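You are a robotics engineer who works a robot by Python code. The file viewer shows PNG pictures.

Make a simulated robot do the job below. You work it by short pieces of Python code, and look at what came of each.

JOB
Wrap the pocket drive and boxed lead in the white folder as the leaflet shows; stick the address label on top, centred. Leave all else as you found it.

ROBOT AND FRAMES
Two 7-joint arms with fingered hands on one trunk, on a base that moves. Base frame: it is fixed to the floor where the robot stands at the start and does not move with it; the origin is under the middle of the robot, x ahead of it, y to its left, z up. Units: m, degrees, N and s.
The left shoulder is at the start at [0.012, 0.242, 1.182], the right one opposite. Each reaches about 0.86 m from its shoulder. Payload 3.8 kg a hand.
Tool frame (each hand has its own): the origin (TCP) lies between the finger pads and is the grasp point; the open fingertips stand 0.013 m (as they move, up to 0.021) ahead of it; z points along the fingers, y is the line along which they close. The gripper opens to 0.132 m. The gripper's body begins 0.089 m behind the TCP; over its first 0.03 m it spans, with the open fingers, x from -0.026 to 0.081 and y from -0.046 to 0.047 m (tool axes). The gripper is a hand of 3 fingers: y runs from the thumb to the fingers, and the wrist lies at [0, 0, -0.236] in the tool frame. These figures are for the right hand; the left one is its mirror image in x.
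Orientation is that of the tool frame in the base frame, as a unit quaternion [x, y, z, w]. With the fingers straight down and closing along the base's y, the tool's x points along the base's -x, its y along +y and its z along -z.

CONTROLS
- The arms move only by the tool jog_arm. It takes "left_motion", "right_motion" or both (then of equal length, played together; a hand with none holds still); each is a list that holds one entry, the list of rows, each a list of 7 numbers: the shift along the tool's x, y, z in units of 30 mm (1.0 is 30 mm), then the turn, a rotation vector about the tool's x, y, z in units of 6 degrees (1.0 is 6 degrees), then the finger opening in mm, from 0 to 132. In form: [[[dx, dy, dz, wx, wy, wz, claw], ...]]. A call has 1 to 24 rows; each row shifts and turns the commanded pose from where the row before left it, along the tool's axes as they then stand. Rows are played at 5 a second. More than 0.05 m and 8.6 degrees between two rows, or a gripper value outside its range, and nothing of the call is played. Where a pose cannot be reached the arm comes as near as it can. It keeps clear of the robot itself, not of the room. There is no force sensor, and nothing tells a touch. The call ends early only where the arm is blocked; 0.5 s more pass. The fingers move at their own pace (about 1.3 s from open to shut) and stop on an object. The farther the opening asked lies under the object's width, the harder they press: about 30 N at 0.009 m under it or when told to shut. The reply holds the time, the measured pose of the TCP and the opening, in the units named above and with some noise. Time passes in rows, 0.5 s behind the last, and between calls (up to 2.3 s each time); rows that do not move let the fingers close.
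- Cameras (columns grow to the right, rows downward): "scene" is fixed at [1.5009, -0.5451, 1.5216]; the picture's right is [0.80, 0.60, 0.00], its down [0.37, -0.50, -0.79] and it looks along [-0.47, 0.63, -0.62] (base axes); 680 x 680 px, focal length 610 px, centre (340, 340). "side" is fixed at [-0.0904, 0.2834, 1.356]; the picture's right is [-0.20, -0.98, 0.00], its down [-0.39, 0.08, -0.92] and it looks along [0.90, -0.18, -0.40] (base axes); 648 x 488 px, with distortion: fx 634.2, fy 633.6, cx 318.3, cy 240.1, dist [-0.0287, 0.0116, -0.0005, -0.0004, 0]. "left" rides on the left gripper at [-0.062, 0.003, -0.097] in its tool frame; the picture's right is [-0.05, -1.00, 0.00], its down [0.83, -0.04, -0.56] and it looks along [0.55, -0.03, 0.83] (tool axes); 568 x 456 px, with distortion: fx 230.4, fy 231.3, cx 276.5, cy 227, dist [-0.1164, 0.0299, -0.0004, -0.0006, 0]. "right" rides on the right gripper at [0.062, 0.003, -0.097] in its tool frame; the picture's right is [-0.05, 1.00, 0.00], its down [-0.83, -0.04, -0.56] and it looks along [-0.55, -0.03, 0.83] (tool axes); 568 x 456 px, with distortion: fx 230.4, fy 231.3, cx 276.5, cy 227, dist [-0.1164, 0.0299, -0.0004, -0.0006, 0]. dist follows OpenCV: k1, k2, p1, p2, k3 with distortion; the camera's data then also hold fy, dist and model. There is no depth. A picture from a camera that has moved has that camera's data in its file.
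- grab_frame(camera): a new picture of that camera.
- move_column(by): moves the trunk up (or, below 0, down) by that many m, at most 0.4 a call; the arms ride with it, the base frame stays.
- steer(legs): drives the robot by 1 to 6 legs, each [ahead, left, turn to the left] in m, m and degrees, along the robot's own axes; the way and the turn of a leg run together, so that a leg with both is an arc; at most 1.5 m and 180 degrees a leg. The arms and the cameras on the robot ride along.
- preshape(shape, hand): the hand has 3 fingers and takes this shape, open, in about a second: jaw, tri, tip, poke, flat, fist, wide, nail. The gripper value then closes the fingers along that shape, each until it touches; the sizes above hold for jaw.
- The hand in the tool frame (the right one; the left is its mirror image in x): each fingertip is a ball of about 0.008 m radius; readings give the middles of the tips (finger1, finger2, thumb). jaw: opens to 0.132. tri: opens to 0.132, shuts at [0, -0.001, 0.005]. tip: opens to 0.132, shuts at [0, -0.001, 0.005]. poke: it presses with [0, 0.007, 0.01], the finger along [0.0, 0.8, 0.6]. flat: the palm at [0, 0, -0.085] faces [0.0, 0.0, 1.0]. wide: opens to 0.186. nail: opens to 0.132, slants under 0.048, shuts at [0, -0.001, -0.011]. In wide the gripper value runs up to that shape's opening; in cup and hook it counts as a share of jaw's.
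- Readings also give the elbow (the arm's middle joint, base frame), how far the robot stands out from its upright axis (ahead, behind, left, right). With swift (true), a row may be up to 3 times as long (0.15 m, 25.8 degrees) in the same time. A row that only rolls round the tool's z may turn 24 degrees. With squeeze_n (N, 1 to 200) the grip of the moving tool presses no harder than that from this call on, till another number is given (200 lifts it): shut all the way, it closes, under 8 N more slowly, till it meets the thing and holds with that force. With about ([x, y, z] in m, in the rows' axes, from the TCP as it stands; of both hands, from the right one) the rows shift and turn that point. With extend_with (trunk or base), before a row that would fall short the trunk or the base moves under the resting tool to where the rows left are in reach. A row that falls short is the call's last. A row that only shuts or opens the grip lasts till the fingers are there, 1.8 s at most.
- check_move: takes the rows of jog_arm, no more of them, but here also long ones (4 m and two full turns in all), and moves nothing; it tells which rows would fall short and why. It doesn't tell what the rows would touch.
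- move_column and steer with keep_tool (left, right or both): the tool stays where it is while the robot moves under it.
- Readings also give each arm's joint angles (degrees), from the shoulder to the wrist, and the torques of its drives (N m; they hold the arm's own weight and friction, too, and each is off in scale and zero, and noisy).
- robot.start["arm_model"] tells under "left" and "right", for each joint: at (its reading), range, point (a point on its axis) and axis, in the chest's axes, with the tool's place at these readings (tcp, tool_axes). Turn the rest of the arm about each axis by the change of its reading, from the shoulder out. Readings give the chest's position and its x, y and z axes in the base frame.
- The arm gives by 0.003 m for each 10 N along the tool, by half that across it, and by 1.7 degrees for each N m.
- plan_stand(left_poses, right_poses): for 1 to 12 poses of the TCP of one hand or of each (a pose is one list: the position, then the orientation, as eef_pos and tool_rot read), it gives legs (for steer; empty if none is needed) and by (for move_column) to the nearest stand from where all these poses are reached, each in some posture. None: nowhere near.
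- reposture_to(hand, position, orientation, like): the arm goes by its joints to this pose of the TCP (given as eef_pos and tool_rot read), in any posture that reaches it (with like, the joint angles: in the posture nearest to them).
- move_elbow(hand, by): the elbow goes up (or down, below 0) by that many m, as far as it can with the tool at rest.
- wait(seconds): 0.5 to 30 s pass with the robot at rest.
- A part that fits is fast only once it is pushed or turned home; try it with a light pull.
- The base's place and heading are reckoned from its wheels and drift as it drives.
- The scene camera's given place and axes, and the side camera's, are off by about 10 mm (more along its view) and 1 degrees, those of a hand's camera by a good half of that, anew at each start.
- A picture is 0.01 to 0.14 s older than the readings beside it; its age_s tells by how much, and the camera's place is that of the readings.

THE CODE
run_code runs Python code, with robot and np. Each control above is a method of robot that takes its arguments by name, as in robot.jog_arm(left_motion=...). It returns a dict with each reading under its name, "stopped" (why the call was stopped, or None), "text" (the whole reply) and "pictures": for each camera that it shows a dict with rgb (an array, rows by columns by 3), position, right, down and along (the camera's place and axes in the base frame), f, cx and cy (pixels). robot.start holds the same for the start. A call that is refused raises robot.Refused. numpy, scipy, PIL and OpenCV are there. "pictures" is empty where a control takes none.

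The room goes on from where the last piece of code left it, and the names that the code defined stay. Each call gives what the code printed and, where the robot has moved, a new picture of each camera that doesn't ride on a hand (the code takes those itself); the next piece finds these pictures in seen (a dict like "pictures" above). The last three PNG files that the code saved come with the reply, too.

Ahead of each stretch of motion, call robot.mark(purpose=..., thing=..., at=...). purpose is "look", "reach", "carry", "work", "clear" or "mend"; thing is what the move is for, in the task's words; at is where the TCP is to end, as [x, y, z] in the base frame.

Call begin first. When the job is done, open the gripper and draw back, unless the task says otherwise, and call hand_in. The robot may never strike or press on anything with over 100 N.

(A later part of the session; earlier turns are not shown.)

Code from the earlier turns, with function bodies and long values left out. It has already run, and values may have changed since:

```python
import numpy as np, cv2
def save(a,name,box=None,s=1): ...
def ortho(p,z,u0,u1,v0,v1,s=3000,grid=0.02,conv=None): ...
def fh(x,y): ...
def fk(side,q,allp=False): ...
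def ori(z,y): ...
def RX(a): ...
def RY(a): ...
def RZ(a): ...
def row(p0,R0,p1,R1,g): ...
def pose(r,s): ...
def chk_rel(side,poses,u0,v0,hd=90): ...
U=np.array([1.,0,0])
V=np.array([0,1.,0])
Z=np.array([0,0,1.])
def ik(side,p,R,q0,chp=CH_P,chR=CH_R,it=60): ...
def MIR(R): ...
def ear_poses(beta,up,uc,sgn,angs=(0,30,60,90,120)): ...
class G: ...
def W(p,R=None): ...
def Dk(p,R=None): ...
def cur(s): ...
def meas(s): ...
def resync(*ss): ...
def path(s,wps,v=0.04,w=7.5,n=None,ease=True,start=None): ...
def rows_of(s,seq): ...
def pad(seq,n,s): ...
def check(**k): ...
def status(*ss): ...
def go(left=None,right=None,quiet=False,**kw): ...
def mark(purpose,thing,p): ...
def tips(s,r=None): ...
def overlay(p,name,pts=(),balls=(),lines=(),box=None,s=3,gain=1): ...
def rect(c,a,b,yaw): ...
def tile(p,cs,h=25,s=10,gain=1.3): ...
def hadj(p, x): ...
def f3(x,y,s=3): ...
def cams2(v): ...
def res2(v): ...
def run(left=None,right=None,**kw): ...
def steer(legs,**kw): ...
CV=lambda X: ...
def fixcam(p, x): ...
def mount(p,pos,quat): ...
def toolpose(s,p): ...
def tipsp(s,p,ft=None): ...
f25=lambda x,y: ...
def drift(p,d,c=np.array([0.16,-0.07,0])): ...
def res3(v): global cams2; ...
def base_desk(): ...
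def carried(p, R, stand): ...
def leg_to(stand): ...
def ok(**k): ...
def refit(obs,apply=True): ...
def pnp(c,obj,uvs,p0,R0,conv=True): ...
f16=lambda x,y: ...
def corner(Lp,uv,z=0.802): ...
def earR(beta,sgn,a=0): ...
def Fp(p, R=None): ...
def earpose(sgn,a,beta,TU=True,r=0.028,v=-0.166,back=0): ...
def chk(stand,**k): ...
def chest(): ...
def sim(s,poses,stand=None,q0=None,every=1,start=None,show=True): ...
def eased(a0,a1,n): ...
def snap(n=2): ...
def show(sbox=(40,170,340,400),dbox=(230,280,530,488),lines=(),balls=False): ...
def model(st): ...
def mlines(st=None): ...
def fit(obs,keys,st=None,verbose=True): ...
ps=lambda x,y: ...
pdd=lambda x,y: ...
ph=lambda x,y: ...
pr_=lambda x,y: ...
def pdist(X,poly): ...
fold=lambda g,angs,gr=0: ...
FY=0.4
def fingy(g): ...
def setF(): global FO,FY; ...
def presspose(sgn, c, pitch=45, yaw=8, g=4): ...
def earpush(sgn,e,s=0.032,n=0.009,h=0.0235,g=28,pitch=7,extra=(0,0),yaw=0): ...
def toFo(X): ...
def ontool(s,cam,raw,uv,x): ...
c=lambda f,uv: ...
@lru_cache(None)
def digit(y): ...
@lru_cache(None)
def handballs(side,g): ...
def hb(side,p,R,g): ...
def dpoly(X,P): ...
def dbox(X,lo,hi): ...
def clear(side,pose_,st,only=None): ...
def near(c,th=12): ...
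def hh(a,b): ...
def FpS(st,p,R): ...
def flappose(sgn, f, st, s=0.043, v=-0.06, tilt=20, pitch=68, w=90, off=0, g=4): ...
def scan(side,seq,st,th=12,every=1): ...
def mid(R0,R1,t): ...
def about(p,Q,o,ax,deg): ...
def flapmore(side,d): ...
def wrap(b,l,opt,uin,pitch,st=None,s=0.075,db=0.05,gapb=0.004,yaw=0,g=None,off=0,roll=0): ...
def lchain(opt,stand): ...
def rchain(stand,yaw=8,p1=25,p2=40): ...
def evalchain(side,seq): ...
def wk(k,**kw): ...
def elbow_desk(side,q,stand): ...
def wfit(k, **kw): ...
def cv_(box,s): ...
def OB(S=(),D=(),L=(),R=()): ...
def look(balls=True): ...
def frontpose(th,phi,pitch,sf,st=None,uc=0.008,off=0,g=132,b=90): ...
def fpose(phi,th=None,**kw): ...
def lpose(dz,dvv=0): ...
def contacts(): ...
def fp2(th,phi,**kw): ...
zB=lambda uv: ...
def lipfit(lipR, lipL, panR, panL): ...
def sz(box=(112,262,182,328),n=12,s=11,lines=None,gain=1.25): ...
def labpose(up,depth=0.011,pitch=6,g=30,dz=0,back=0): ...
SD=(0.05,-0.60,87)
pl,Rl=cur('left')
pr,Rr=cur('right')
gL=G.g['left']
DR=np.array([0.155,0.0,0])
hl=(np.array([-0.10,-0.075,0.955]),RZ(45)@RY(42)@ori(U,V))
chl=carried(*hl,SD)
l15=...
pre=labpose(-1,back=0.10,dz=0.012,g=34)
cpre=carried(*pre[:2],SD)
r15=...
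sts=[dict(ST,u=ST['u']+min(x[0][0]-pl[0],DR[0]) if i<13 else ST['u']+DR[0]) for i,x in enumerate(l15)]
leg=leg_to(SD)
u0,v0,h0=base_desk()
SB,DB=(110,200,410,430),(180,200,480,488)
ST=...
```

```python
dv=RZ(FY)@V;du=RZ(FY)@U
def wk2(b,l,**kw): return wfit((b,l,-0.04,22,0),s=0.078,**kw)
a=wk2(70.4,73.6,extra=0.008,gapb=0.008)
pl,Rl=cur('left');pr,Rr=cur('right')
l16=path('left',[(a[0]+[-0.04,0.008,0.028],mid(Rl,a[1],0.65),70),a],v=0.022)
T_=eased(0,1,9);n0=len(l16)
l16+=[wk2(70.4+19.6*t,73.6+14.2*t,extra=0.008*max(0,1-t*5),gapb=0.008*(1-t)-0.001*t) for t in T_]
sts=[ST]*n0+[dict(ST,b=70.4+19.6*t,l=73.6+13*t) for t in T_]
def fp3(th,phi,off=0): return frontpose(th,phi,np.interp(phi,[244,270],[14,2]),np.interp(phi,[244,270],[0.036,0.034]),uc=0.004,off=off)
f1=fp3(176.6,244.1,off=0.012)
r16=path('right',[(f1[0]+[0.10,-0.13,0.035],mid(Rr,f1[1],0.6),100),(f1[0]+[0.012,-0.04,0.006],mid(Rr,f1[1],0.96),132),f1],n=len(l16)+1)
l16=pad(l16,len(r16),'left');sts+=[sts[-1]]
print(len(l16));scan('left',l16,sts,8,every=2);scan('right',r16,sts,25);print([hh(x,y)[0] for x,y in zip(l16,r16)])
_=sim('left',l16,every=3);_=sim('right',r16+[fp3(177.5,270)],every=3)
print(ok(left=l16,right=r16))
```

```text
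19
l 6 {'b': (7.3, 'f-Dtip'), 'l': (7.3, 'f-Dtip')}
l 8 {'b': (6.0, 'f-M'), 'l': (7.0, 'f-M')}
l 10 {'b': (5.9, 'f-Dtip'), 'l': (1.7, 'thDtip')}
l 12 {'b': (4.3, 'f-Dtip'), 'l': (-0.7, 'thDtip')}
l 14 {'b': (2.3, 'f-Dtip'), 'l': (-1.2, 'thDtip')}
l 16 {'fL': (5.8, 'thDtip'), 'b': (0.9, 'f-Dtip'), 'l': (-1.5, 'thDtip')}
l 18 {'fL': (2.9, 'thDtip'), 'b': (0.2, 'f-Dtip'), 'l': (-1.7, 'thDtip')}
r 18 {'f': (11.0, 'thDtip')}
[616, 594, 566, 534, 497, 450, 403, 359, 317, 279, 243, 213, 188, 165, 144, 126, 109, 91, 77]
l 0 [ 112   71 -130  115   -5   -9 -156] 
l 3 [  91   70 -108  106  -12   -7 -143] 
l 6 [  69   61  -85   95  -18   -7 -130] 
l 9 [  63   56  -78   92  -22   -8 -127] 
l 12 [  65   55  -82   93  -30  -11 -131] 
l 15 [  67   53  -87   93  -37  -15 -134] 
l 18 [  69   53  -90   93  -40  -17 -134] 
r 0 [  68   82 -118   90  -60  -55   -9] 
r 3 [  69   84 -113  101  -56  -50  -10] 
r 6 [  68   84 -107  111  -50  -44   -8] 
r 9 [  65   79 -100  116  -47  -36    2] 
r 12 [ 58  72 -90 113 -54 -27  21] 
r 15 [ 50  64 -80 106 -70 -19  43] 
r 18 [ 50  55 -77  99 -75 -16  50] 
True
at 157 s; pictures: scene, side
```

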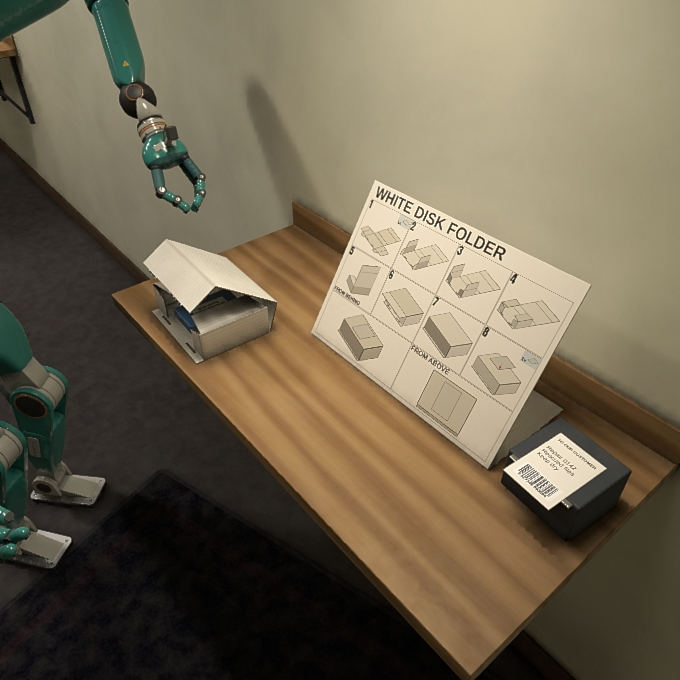

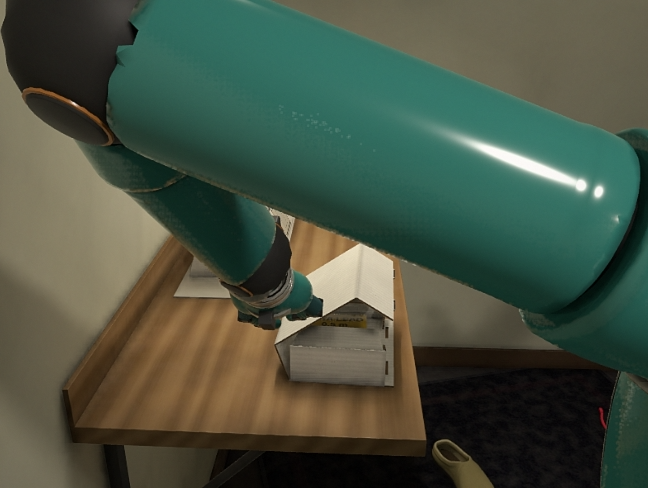

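```python
mark('mend','lid of the folder',l16[-1][0])
run(left=l16,right=r16)
ST.update(b=90,l=86.5,f=67.5);look()
save(np.vstack([overlay(G.Rc,None,box=(40,90,300,190),s=6,gain=1.3),overlay(G.Rc,None,box=(280,80,540,180),s=6,gain=1.3)]),'sd.png')
```

```text
left at [-0.0872 -0.0186  0.8697] err mm [-0.7 -0.2  2.6] deg [ 0.1  0.1 -0.2] gap 0.0784 q [63.8, 52.3, -82.3, 92.9, -27.1, -13.3, -151.3] tq [14.24, 5.08, 6.9, 1.55, -0.09, -0.35, -0.1]
right at [-0.0382 -0.1713  0.8522] err mm [ 2.1 -0.2  1.5] deg [ 0.   0.  -0.2] gap 0.1322 q [65.1, 56.0, -97.8, 98.7, -74.1, -28.7, 59.8] tq [14.32, 6.25, 4.27, 1.87, 0.13, -0.92, 0.0]
at 161 s; pictures: scene, side, hands.png, sc.png, sd.png
```

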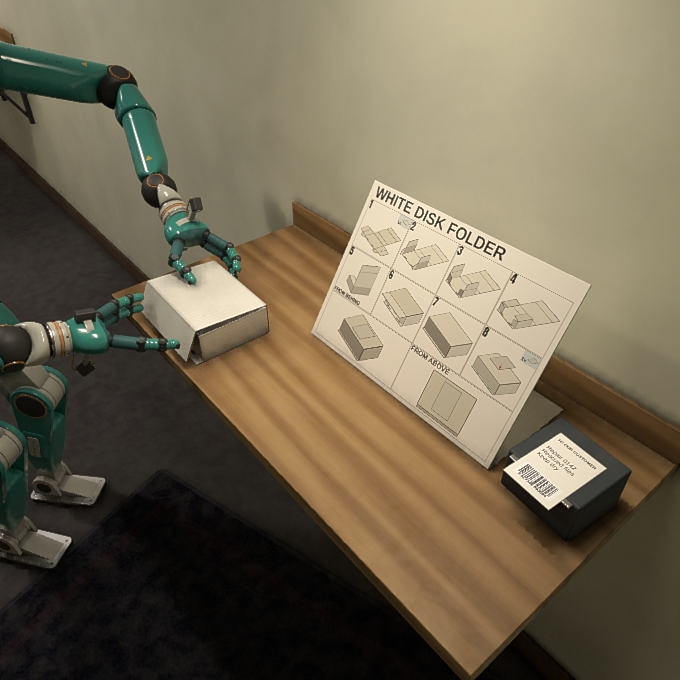

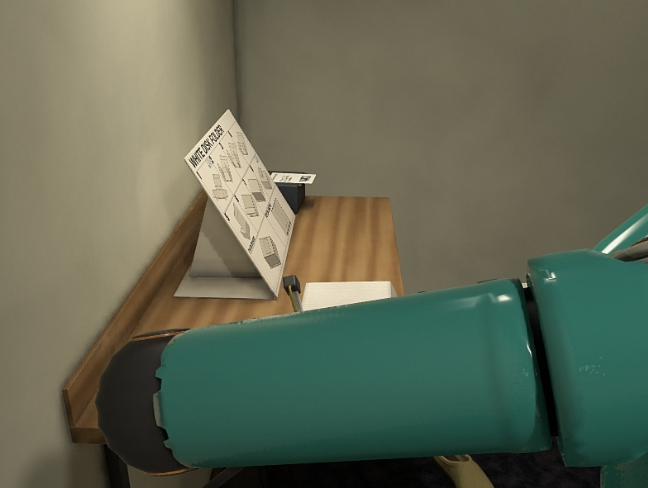

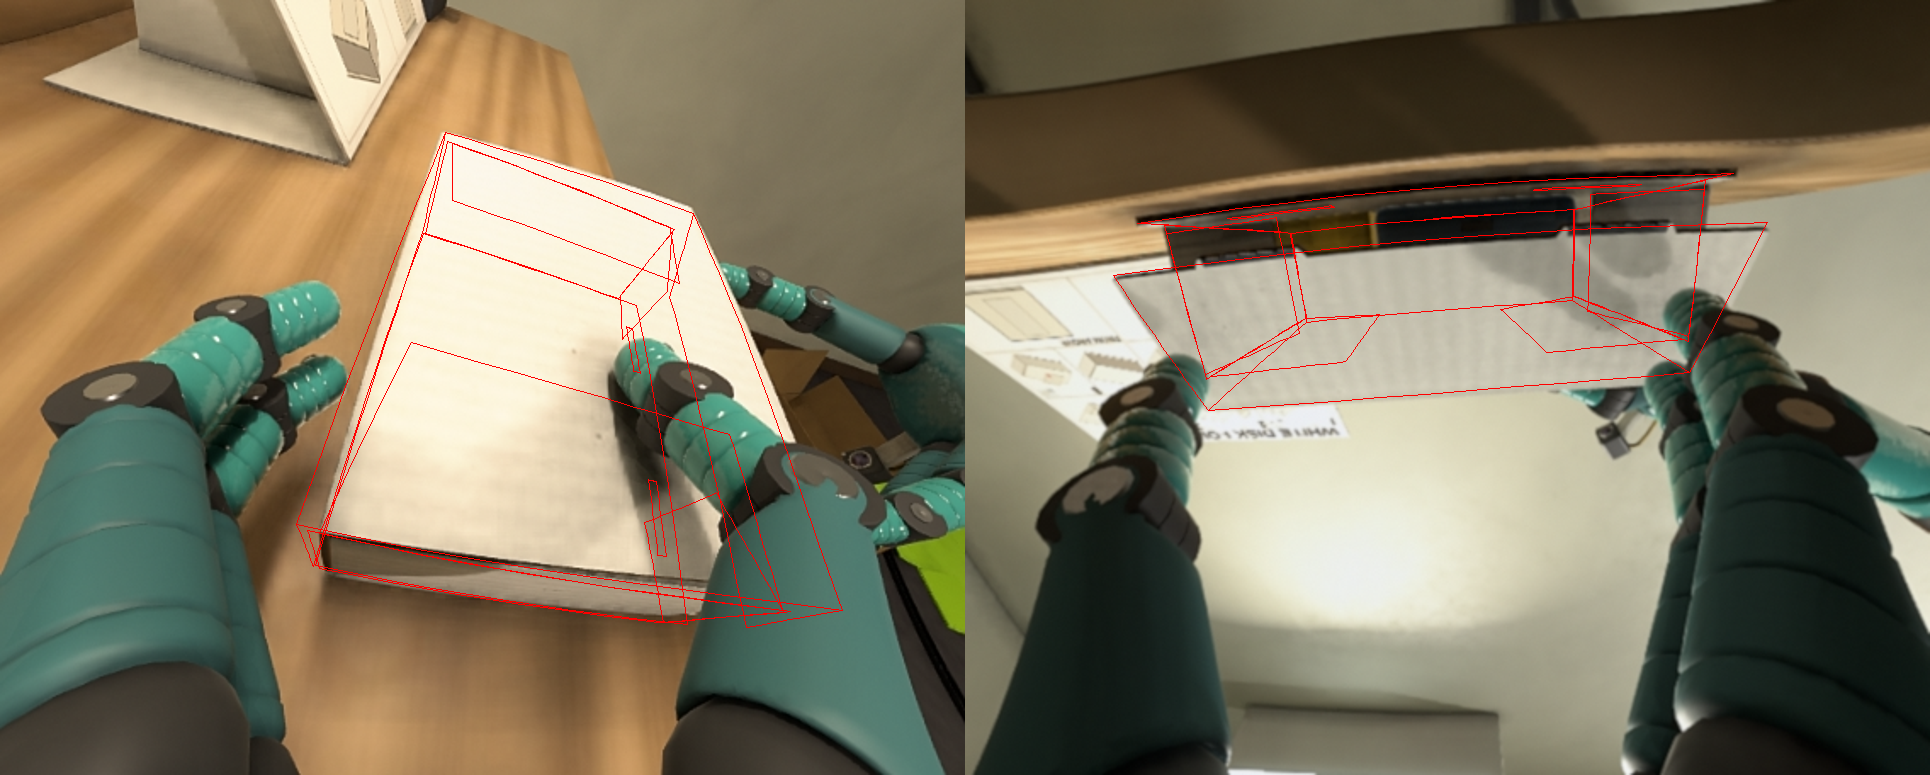

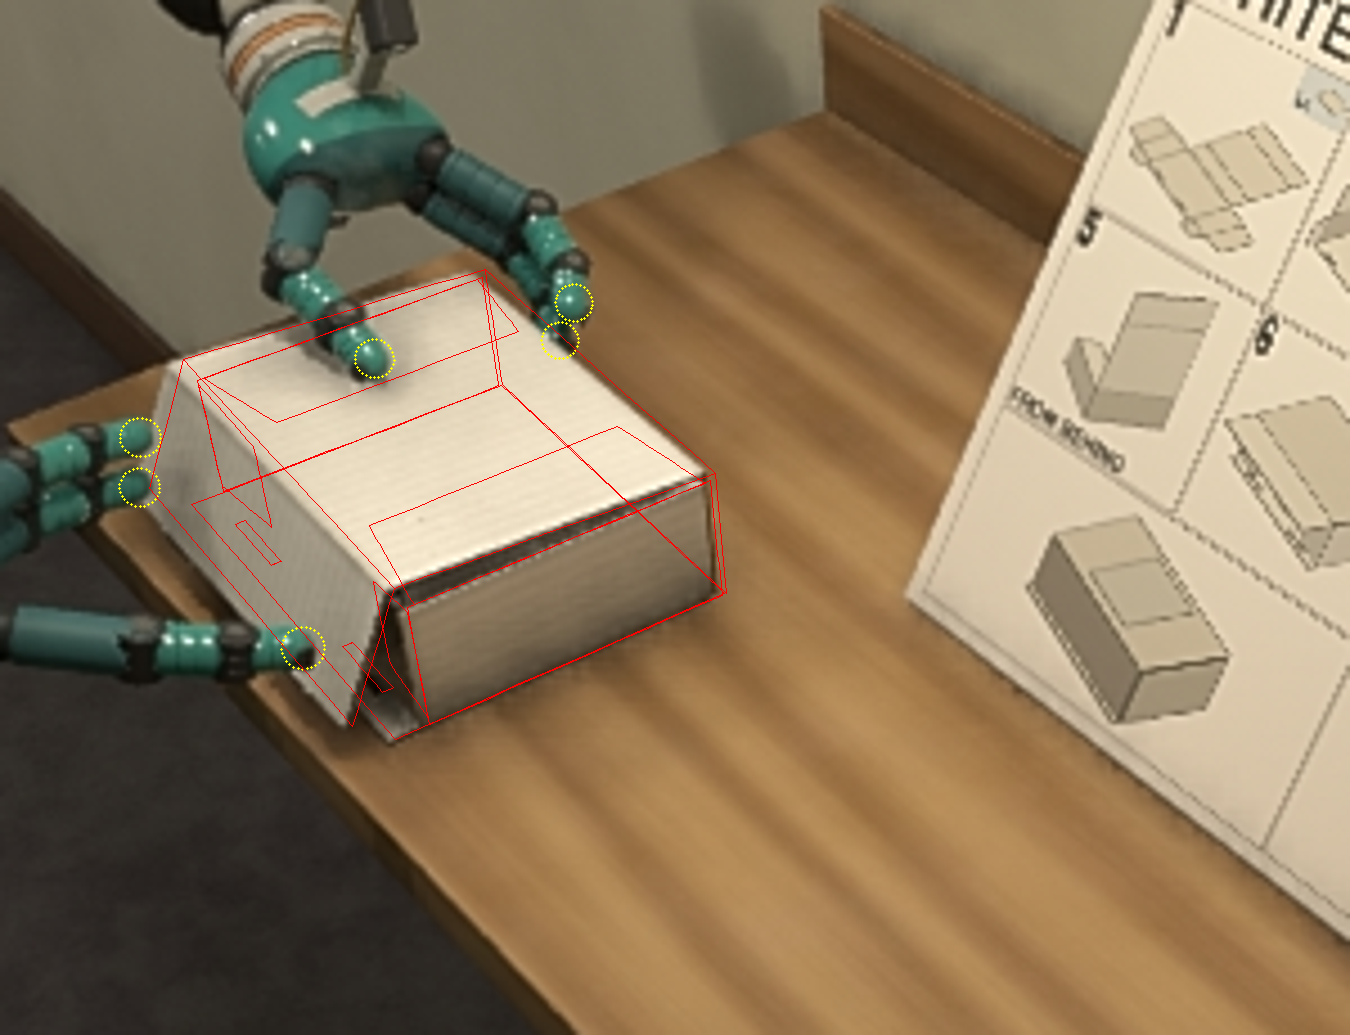

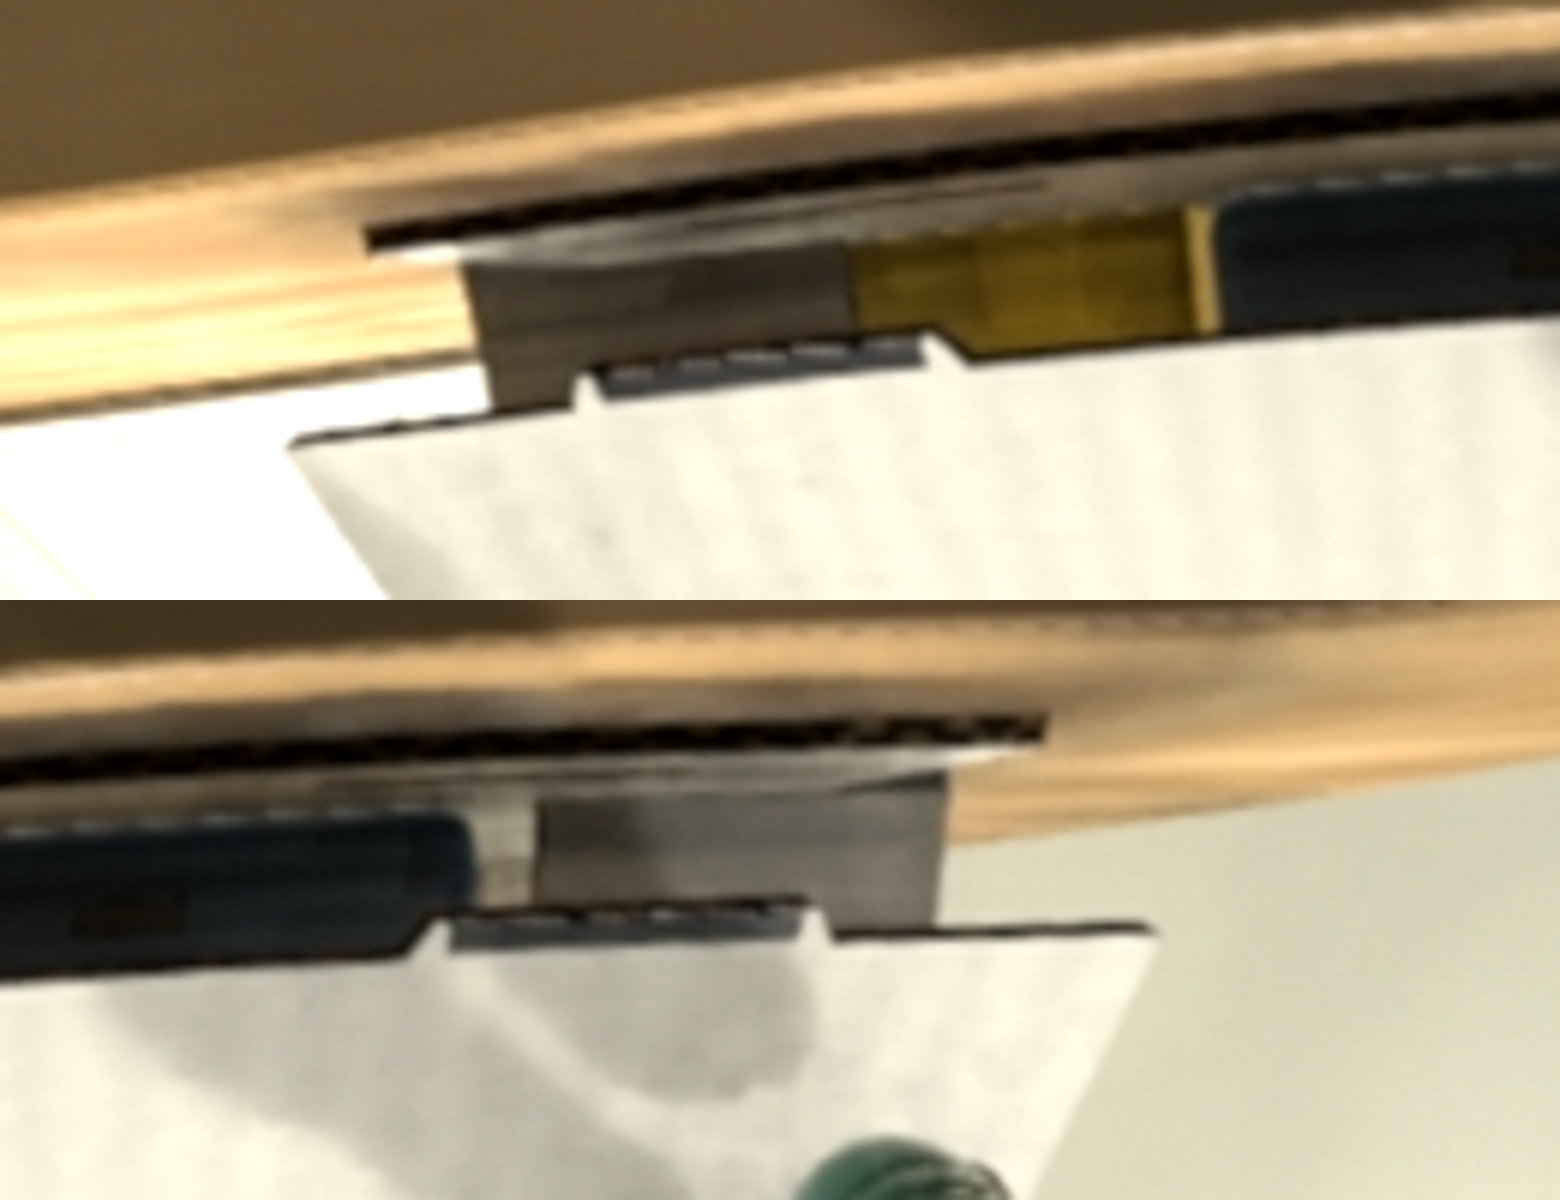

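```python
ST=fit(OB(S=[('f1R',(347,727)),('l1R',(392,592)),('b1R',(709,471)),('bRf',(390,741))],L=[('b1R',(444,134)),('b1L',(319,533)),('l1R',(697,215))],R=[('f1R',(1114,277)),('f1L',(1767,229)),('bLf',(1736,173)),('bRf',(1137,221))]),['u','v','yaw','b','l','f']);setF();contacts()
dv=RZ(FY)@V;du=RZ(FY)@U
pL0,RL0=cur('left');gL=G.g['left'];X,r,N=hb('left',pL0,RL0,gL);fb=X[N.index('f-Dtip')];tt=X[N.index('thDtip')]
p0_=ST['b']+ST['l']+ST['f']
PHI=np.r_[p0_,eased(p0_,270,9)]
r17=path('right',[fp3(176.7,p0_,off=0.004)],n=2,ease=False)
for p_ in PHI:
    t=(p_-p0_)/(270-p0_);q=fp3(176.7+0.3*t,p_);r17.append((q[0]+dv*0.009*t,q[1],132))
l17=[lpose(0,-0.004*min(1,(i+1)/7)) for i in range(len(r17))]
print(near(clear('right',r17[-1],ST,only=['desk','base']),30))
mark('mend','front panel of the folder',r17[-1][0])
run(left=l17,right=r17)
ST.update(b=89.5,l=88,f=92,v=ST['v']+0.003);look();sz(box=(145,300,215,368))
```

```text
{'u': -0.0372, 'v': 0.0095, 'yaw': -1.9, 'b': 92.3, 'l': 83.4, 'f': 71.2} rms 1.31 [ 1.8 -0.4 -0.5 -1.3 -0.   0.5  1.5 -0.4  2.9  0.4 -1.6  0.7  0.5 -2.5 -0.5  0.5  0.3 -2.9 -0.3 -0.4 -0.9  1.4]
left [[-0.0438, 0.0181, 0.0668], [-0.0518, 0.0129, 0.045], [-0.0414, -0.0784, 0.0783]]
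right [[-0.069, -0.179, 0.0391], [-0.0692, -0.1737, 0.0623], [0.0803, -0.1762, 0.0489]]
s_f [0.0454 0.0219 0.0353] gap [0.0101 0.0143 0.0114] tab tip [ 0.0975 -0.1687  0.0134]
{'base': (14.1, 'f+D'), 'desk': (16.1, 'f+M')}
left at [-0.0861 -0.0203  0.8696] err mm [0.5 2.  2.5] deg [ 0.4  0.1 -0.1] gap 0.0794 q [64.2, 52.2, -83.0, 93.4, -26.8, -14.3, -151.5] tq [13.65, 2.24, 6.64, 3.4, -0.08, 0.3, 0.02]
right at [-0.0379 -0.1374  0.8378] err mm [ 0.2 -0.6  0.7] deg [0.1 0.  0.4] gap 0.1314 q [60.2, 45.5, -96.6, 82.7, -93.6, -40.8, 75.9] tq [15.83, 4.23, 4.56, 1.55, 0.07, -0.86, -0.01]
at 164 s; pictures: scene, side, hands.png, sd.png, sc.png
```

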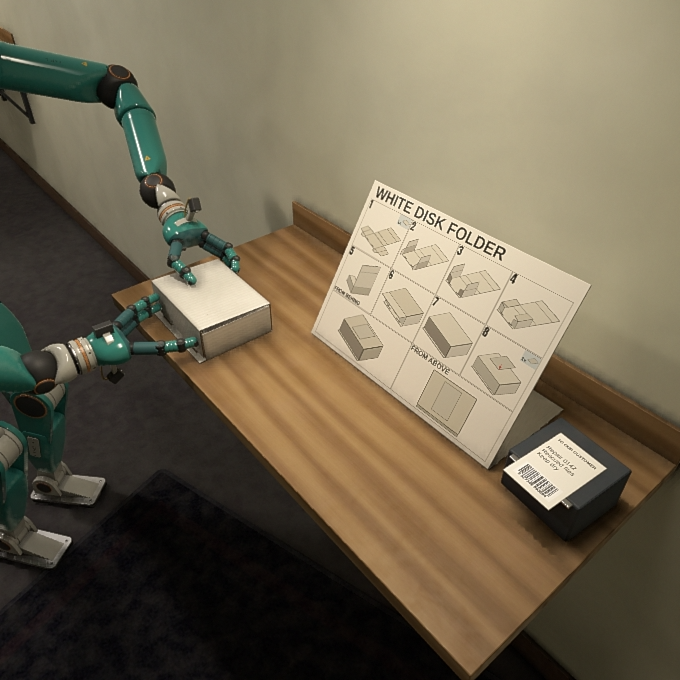

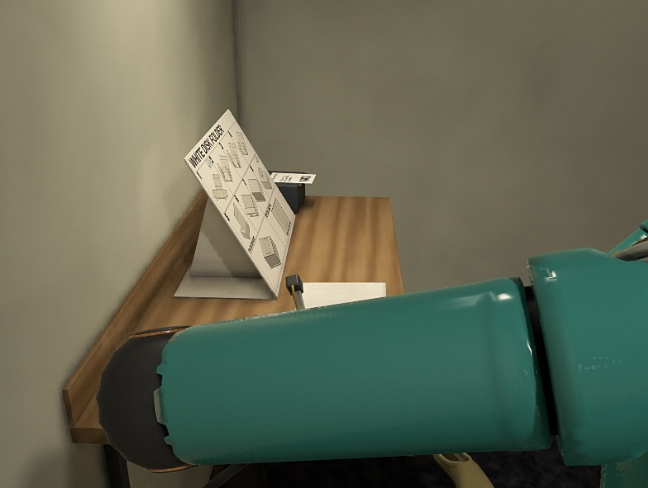

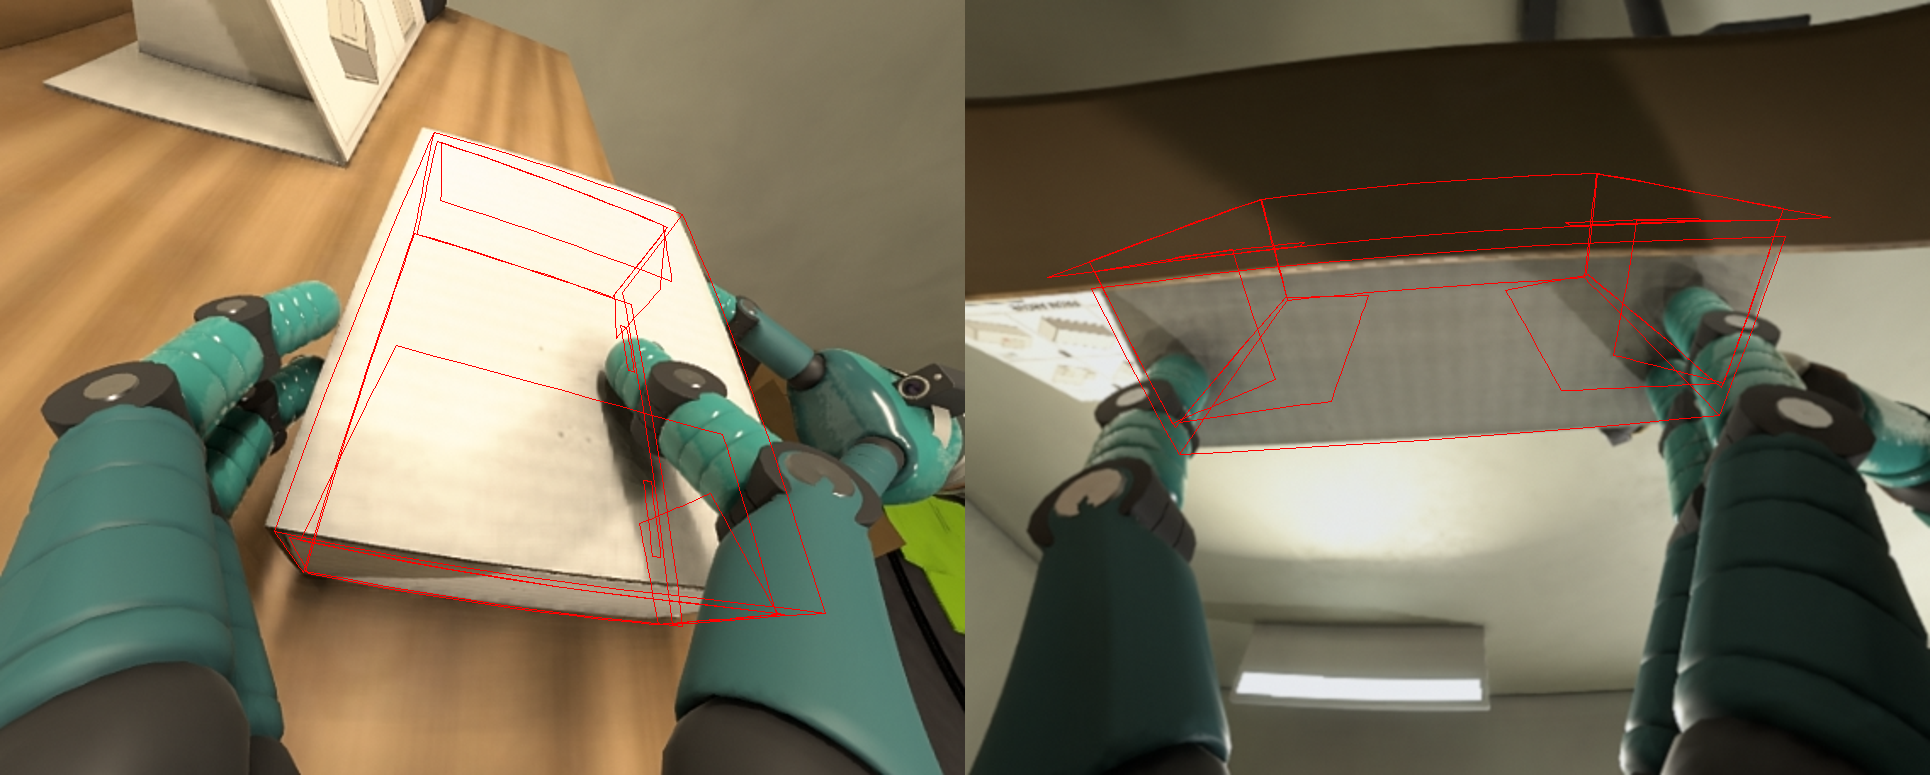

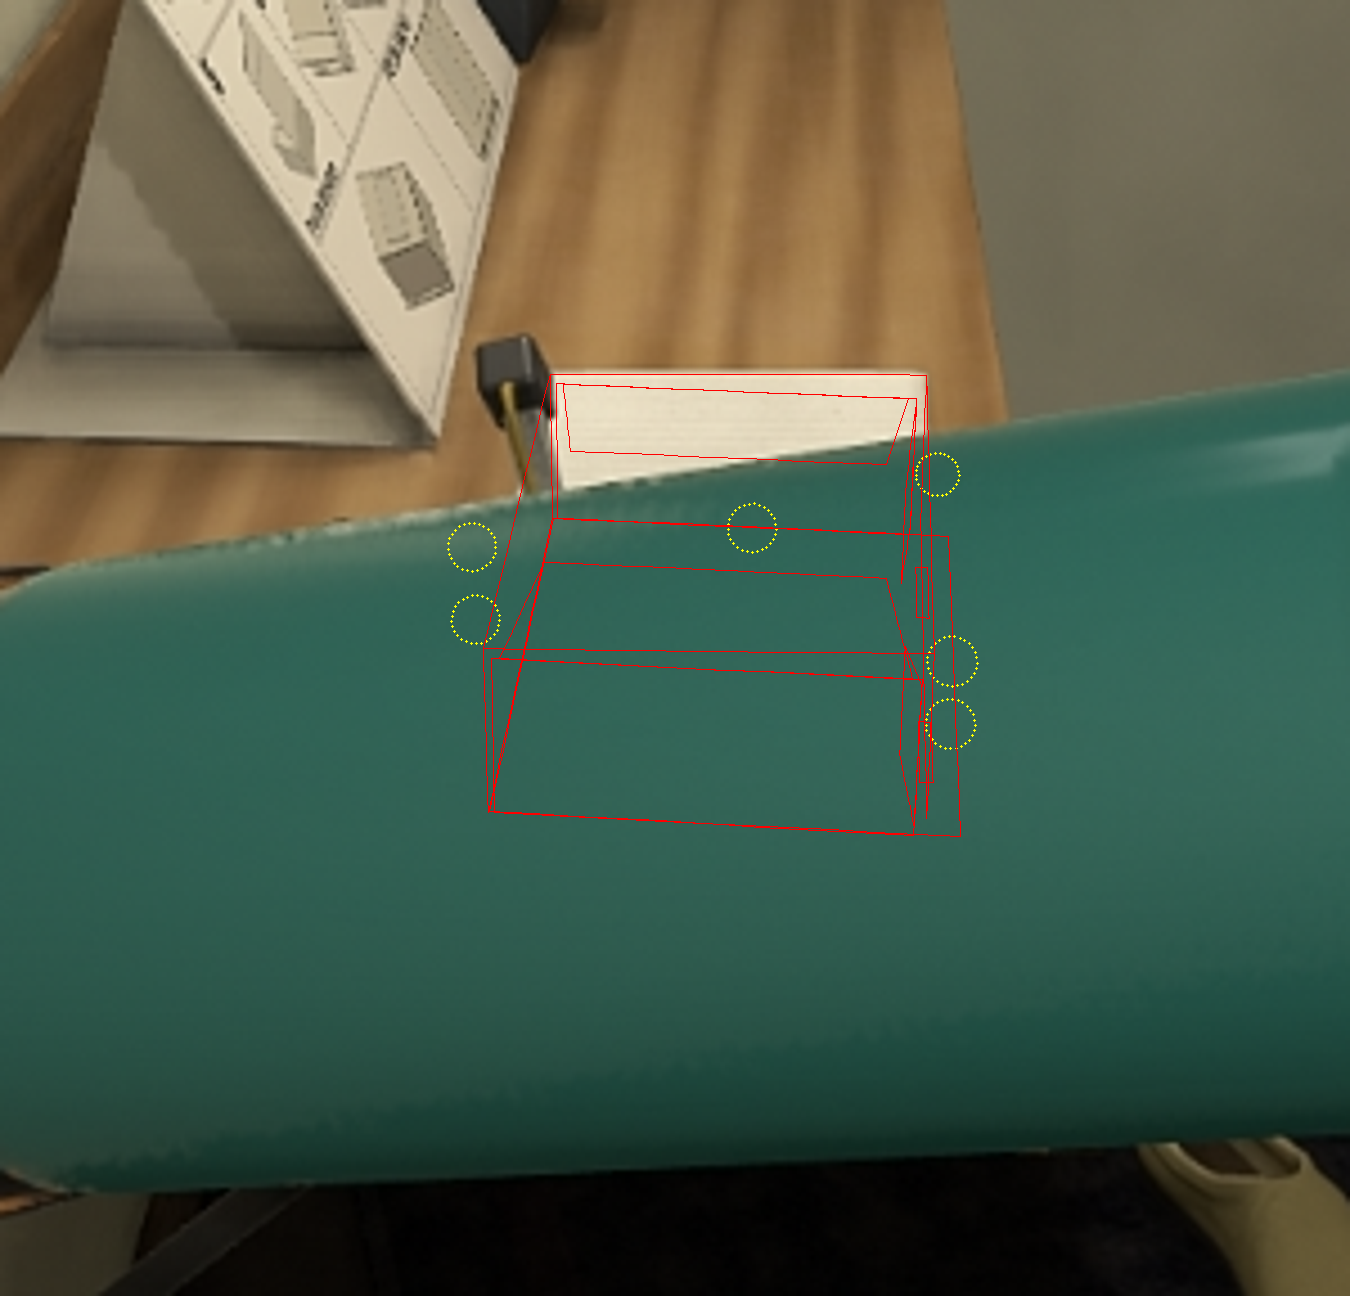

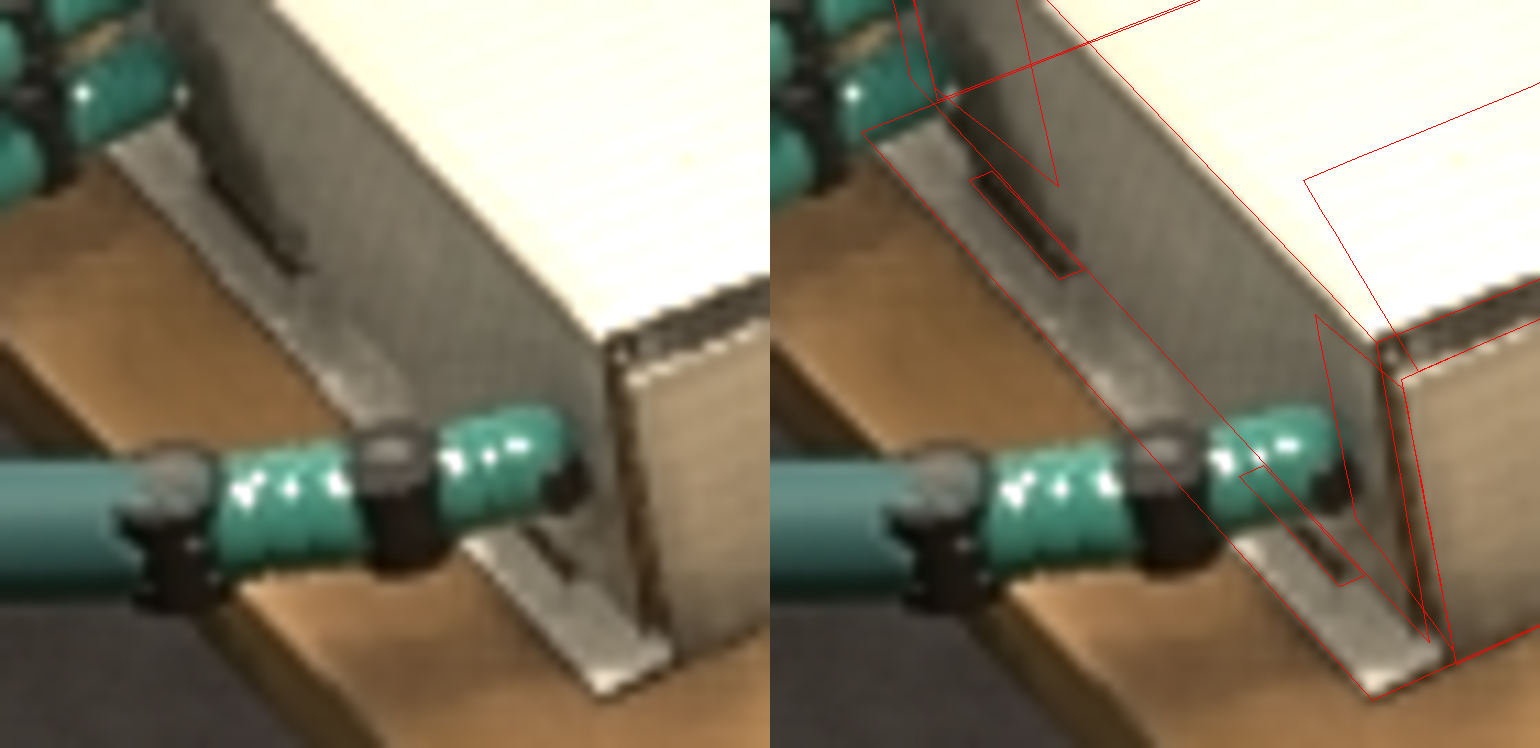

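```python
pr,Rr=cur('right');T_=eased(0,1,5)
r18=[(pr-Z*0.0055*t+dv*0.001*t,Rr,132) for t in T_];l18=[lpose(-0.012*t,-0.004) for t in T_]
mark('mend','tabs of the front panel',r18[-1][0])
run(left=l18,right=r18)
ST.update(b=90,l=90,f=90);look();contacts();sz(box=(145,300,215,368))
```

```text
left at [-0.0863 -0.0225  0.8692] err mm [0.4 2.7 8.1] deg [-0.9 -0.5 -0.1] gap 0.071 q [66.9, 51.8, -87.7, 94.9, -30.5, -20.5, -151.5] tq [7.79, 0.98, 1.76, 3.62, 0.04, 1.49, -0.55]
right at [-0.0387 -0.138   0.8328] err mm [-0.7 -2.3  1.2] deg [ 0.2 -0.1  0.3] gap 0.1318 q [59.8, 44.7, -96.9, 81.3, -94.3, -41.4, 76.4] tq [16.33, 4.31, 4.88, 2.02, 0.36, -0.94, 0.13]
left [[-0.0429, 0.0118, 0.0727], [-0.051, 0.0134, 0.05], [-0.0405, -0.0741, 0.0717]]
right [[-0.071, -0.1444, 0.0199], [-0.0714, -0.1433, 0.0432], [0.0783, -0.1408, 0.0321]]
s_f [0.0426 0.0193 0.0304] gap [-0.0031 -0.0042 -0.0067] tab tip [ 0.0974 -0.138  -0.0025]
at 165 s; pictures: scene, side, hands.png, sd.png, sc.png
```

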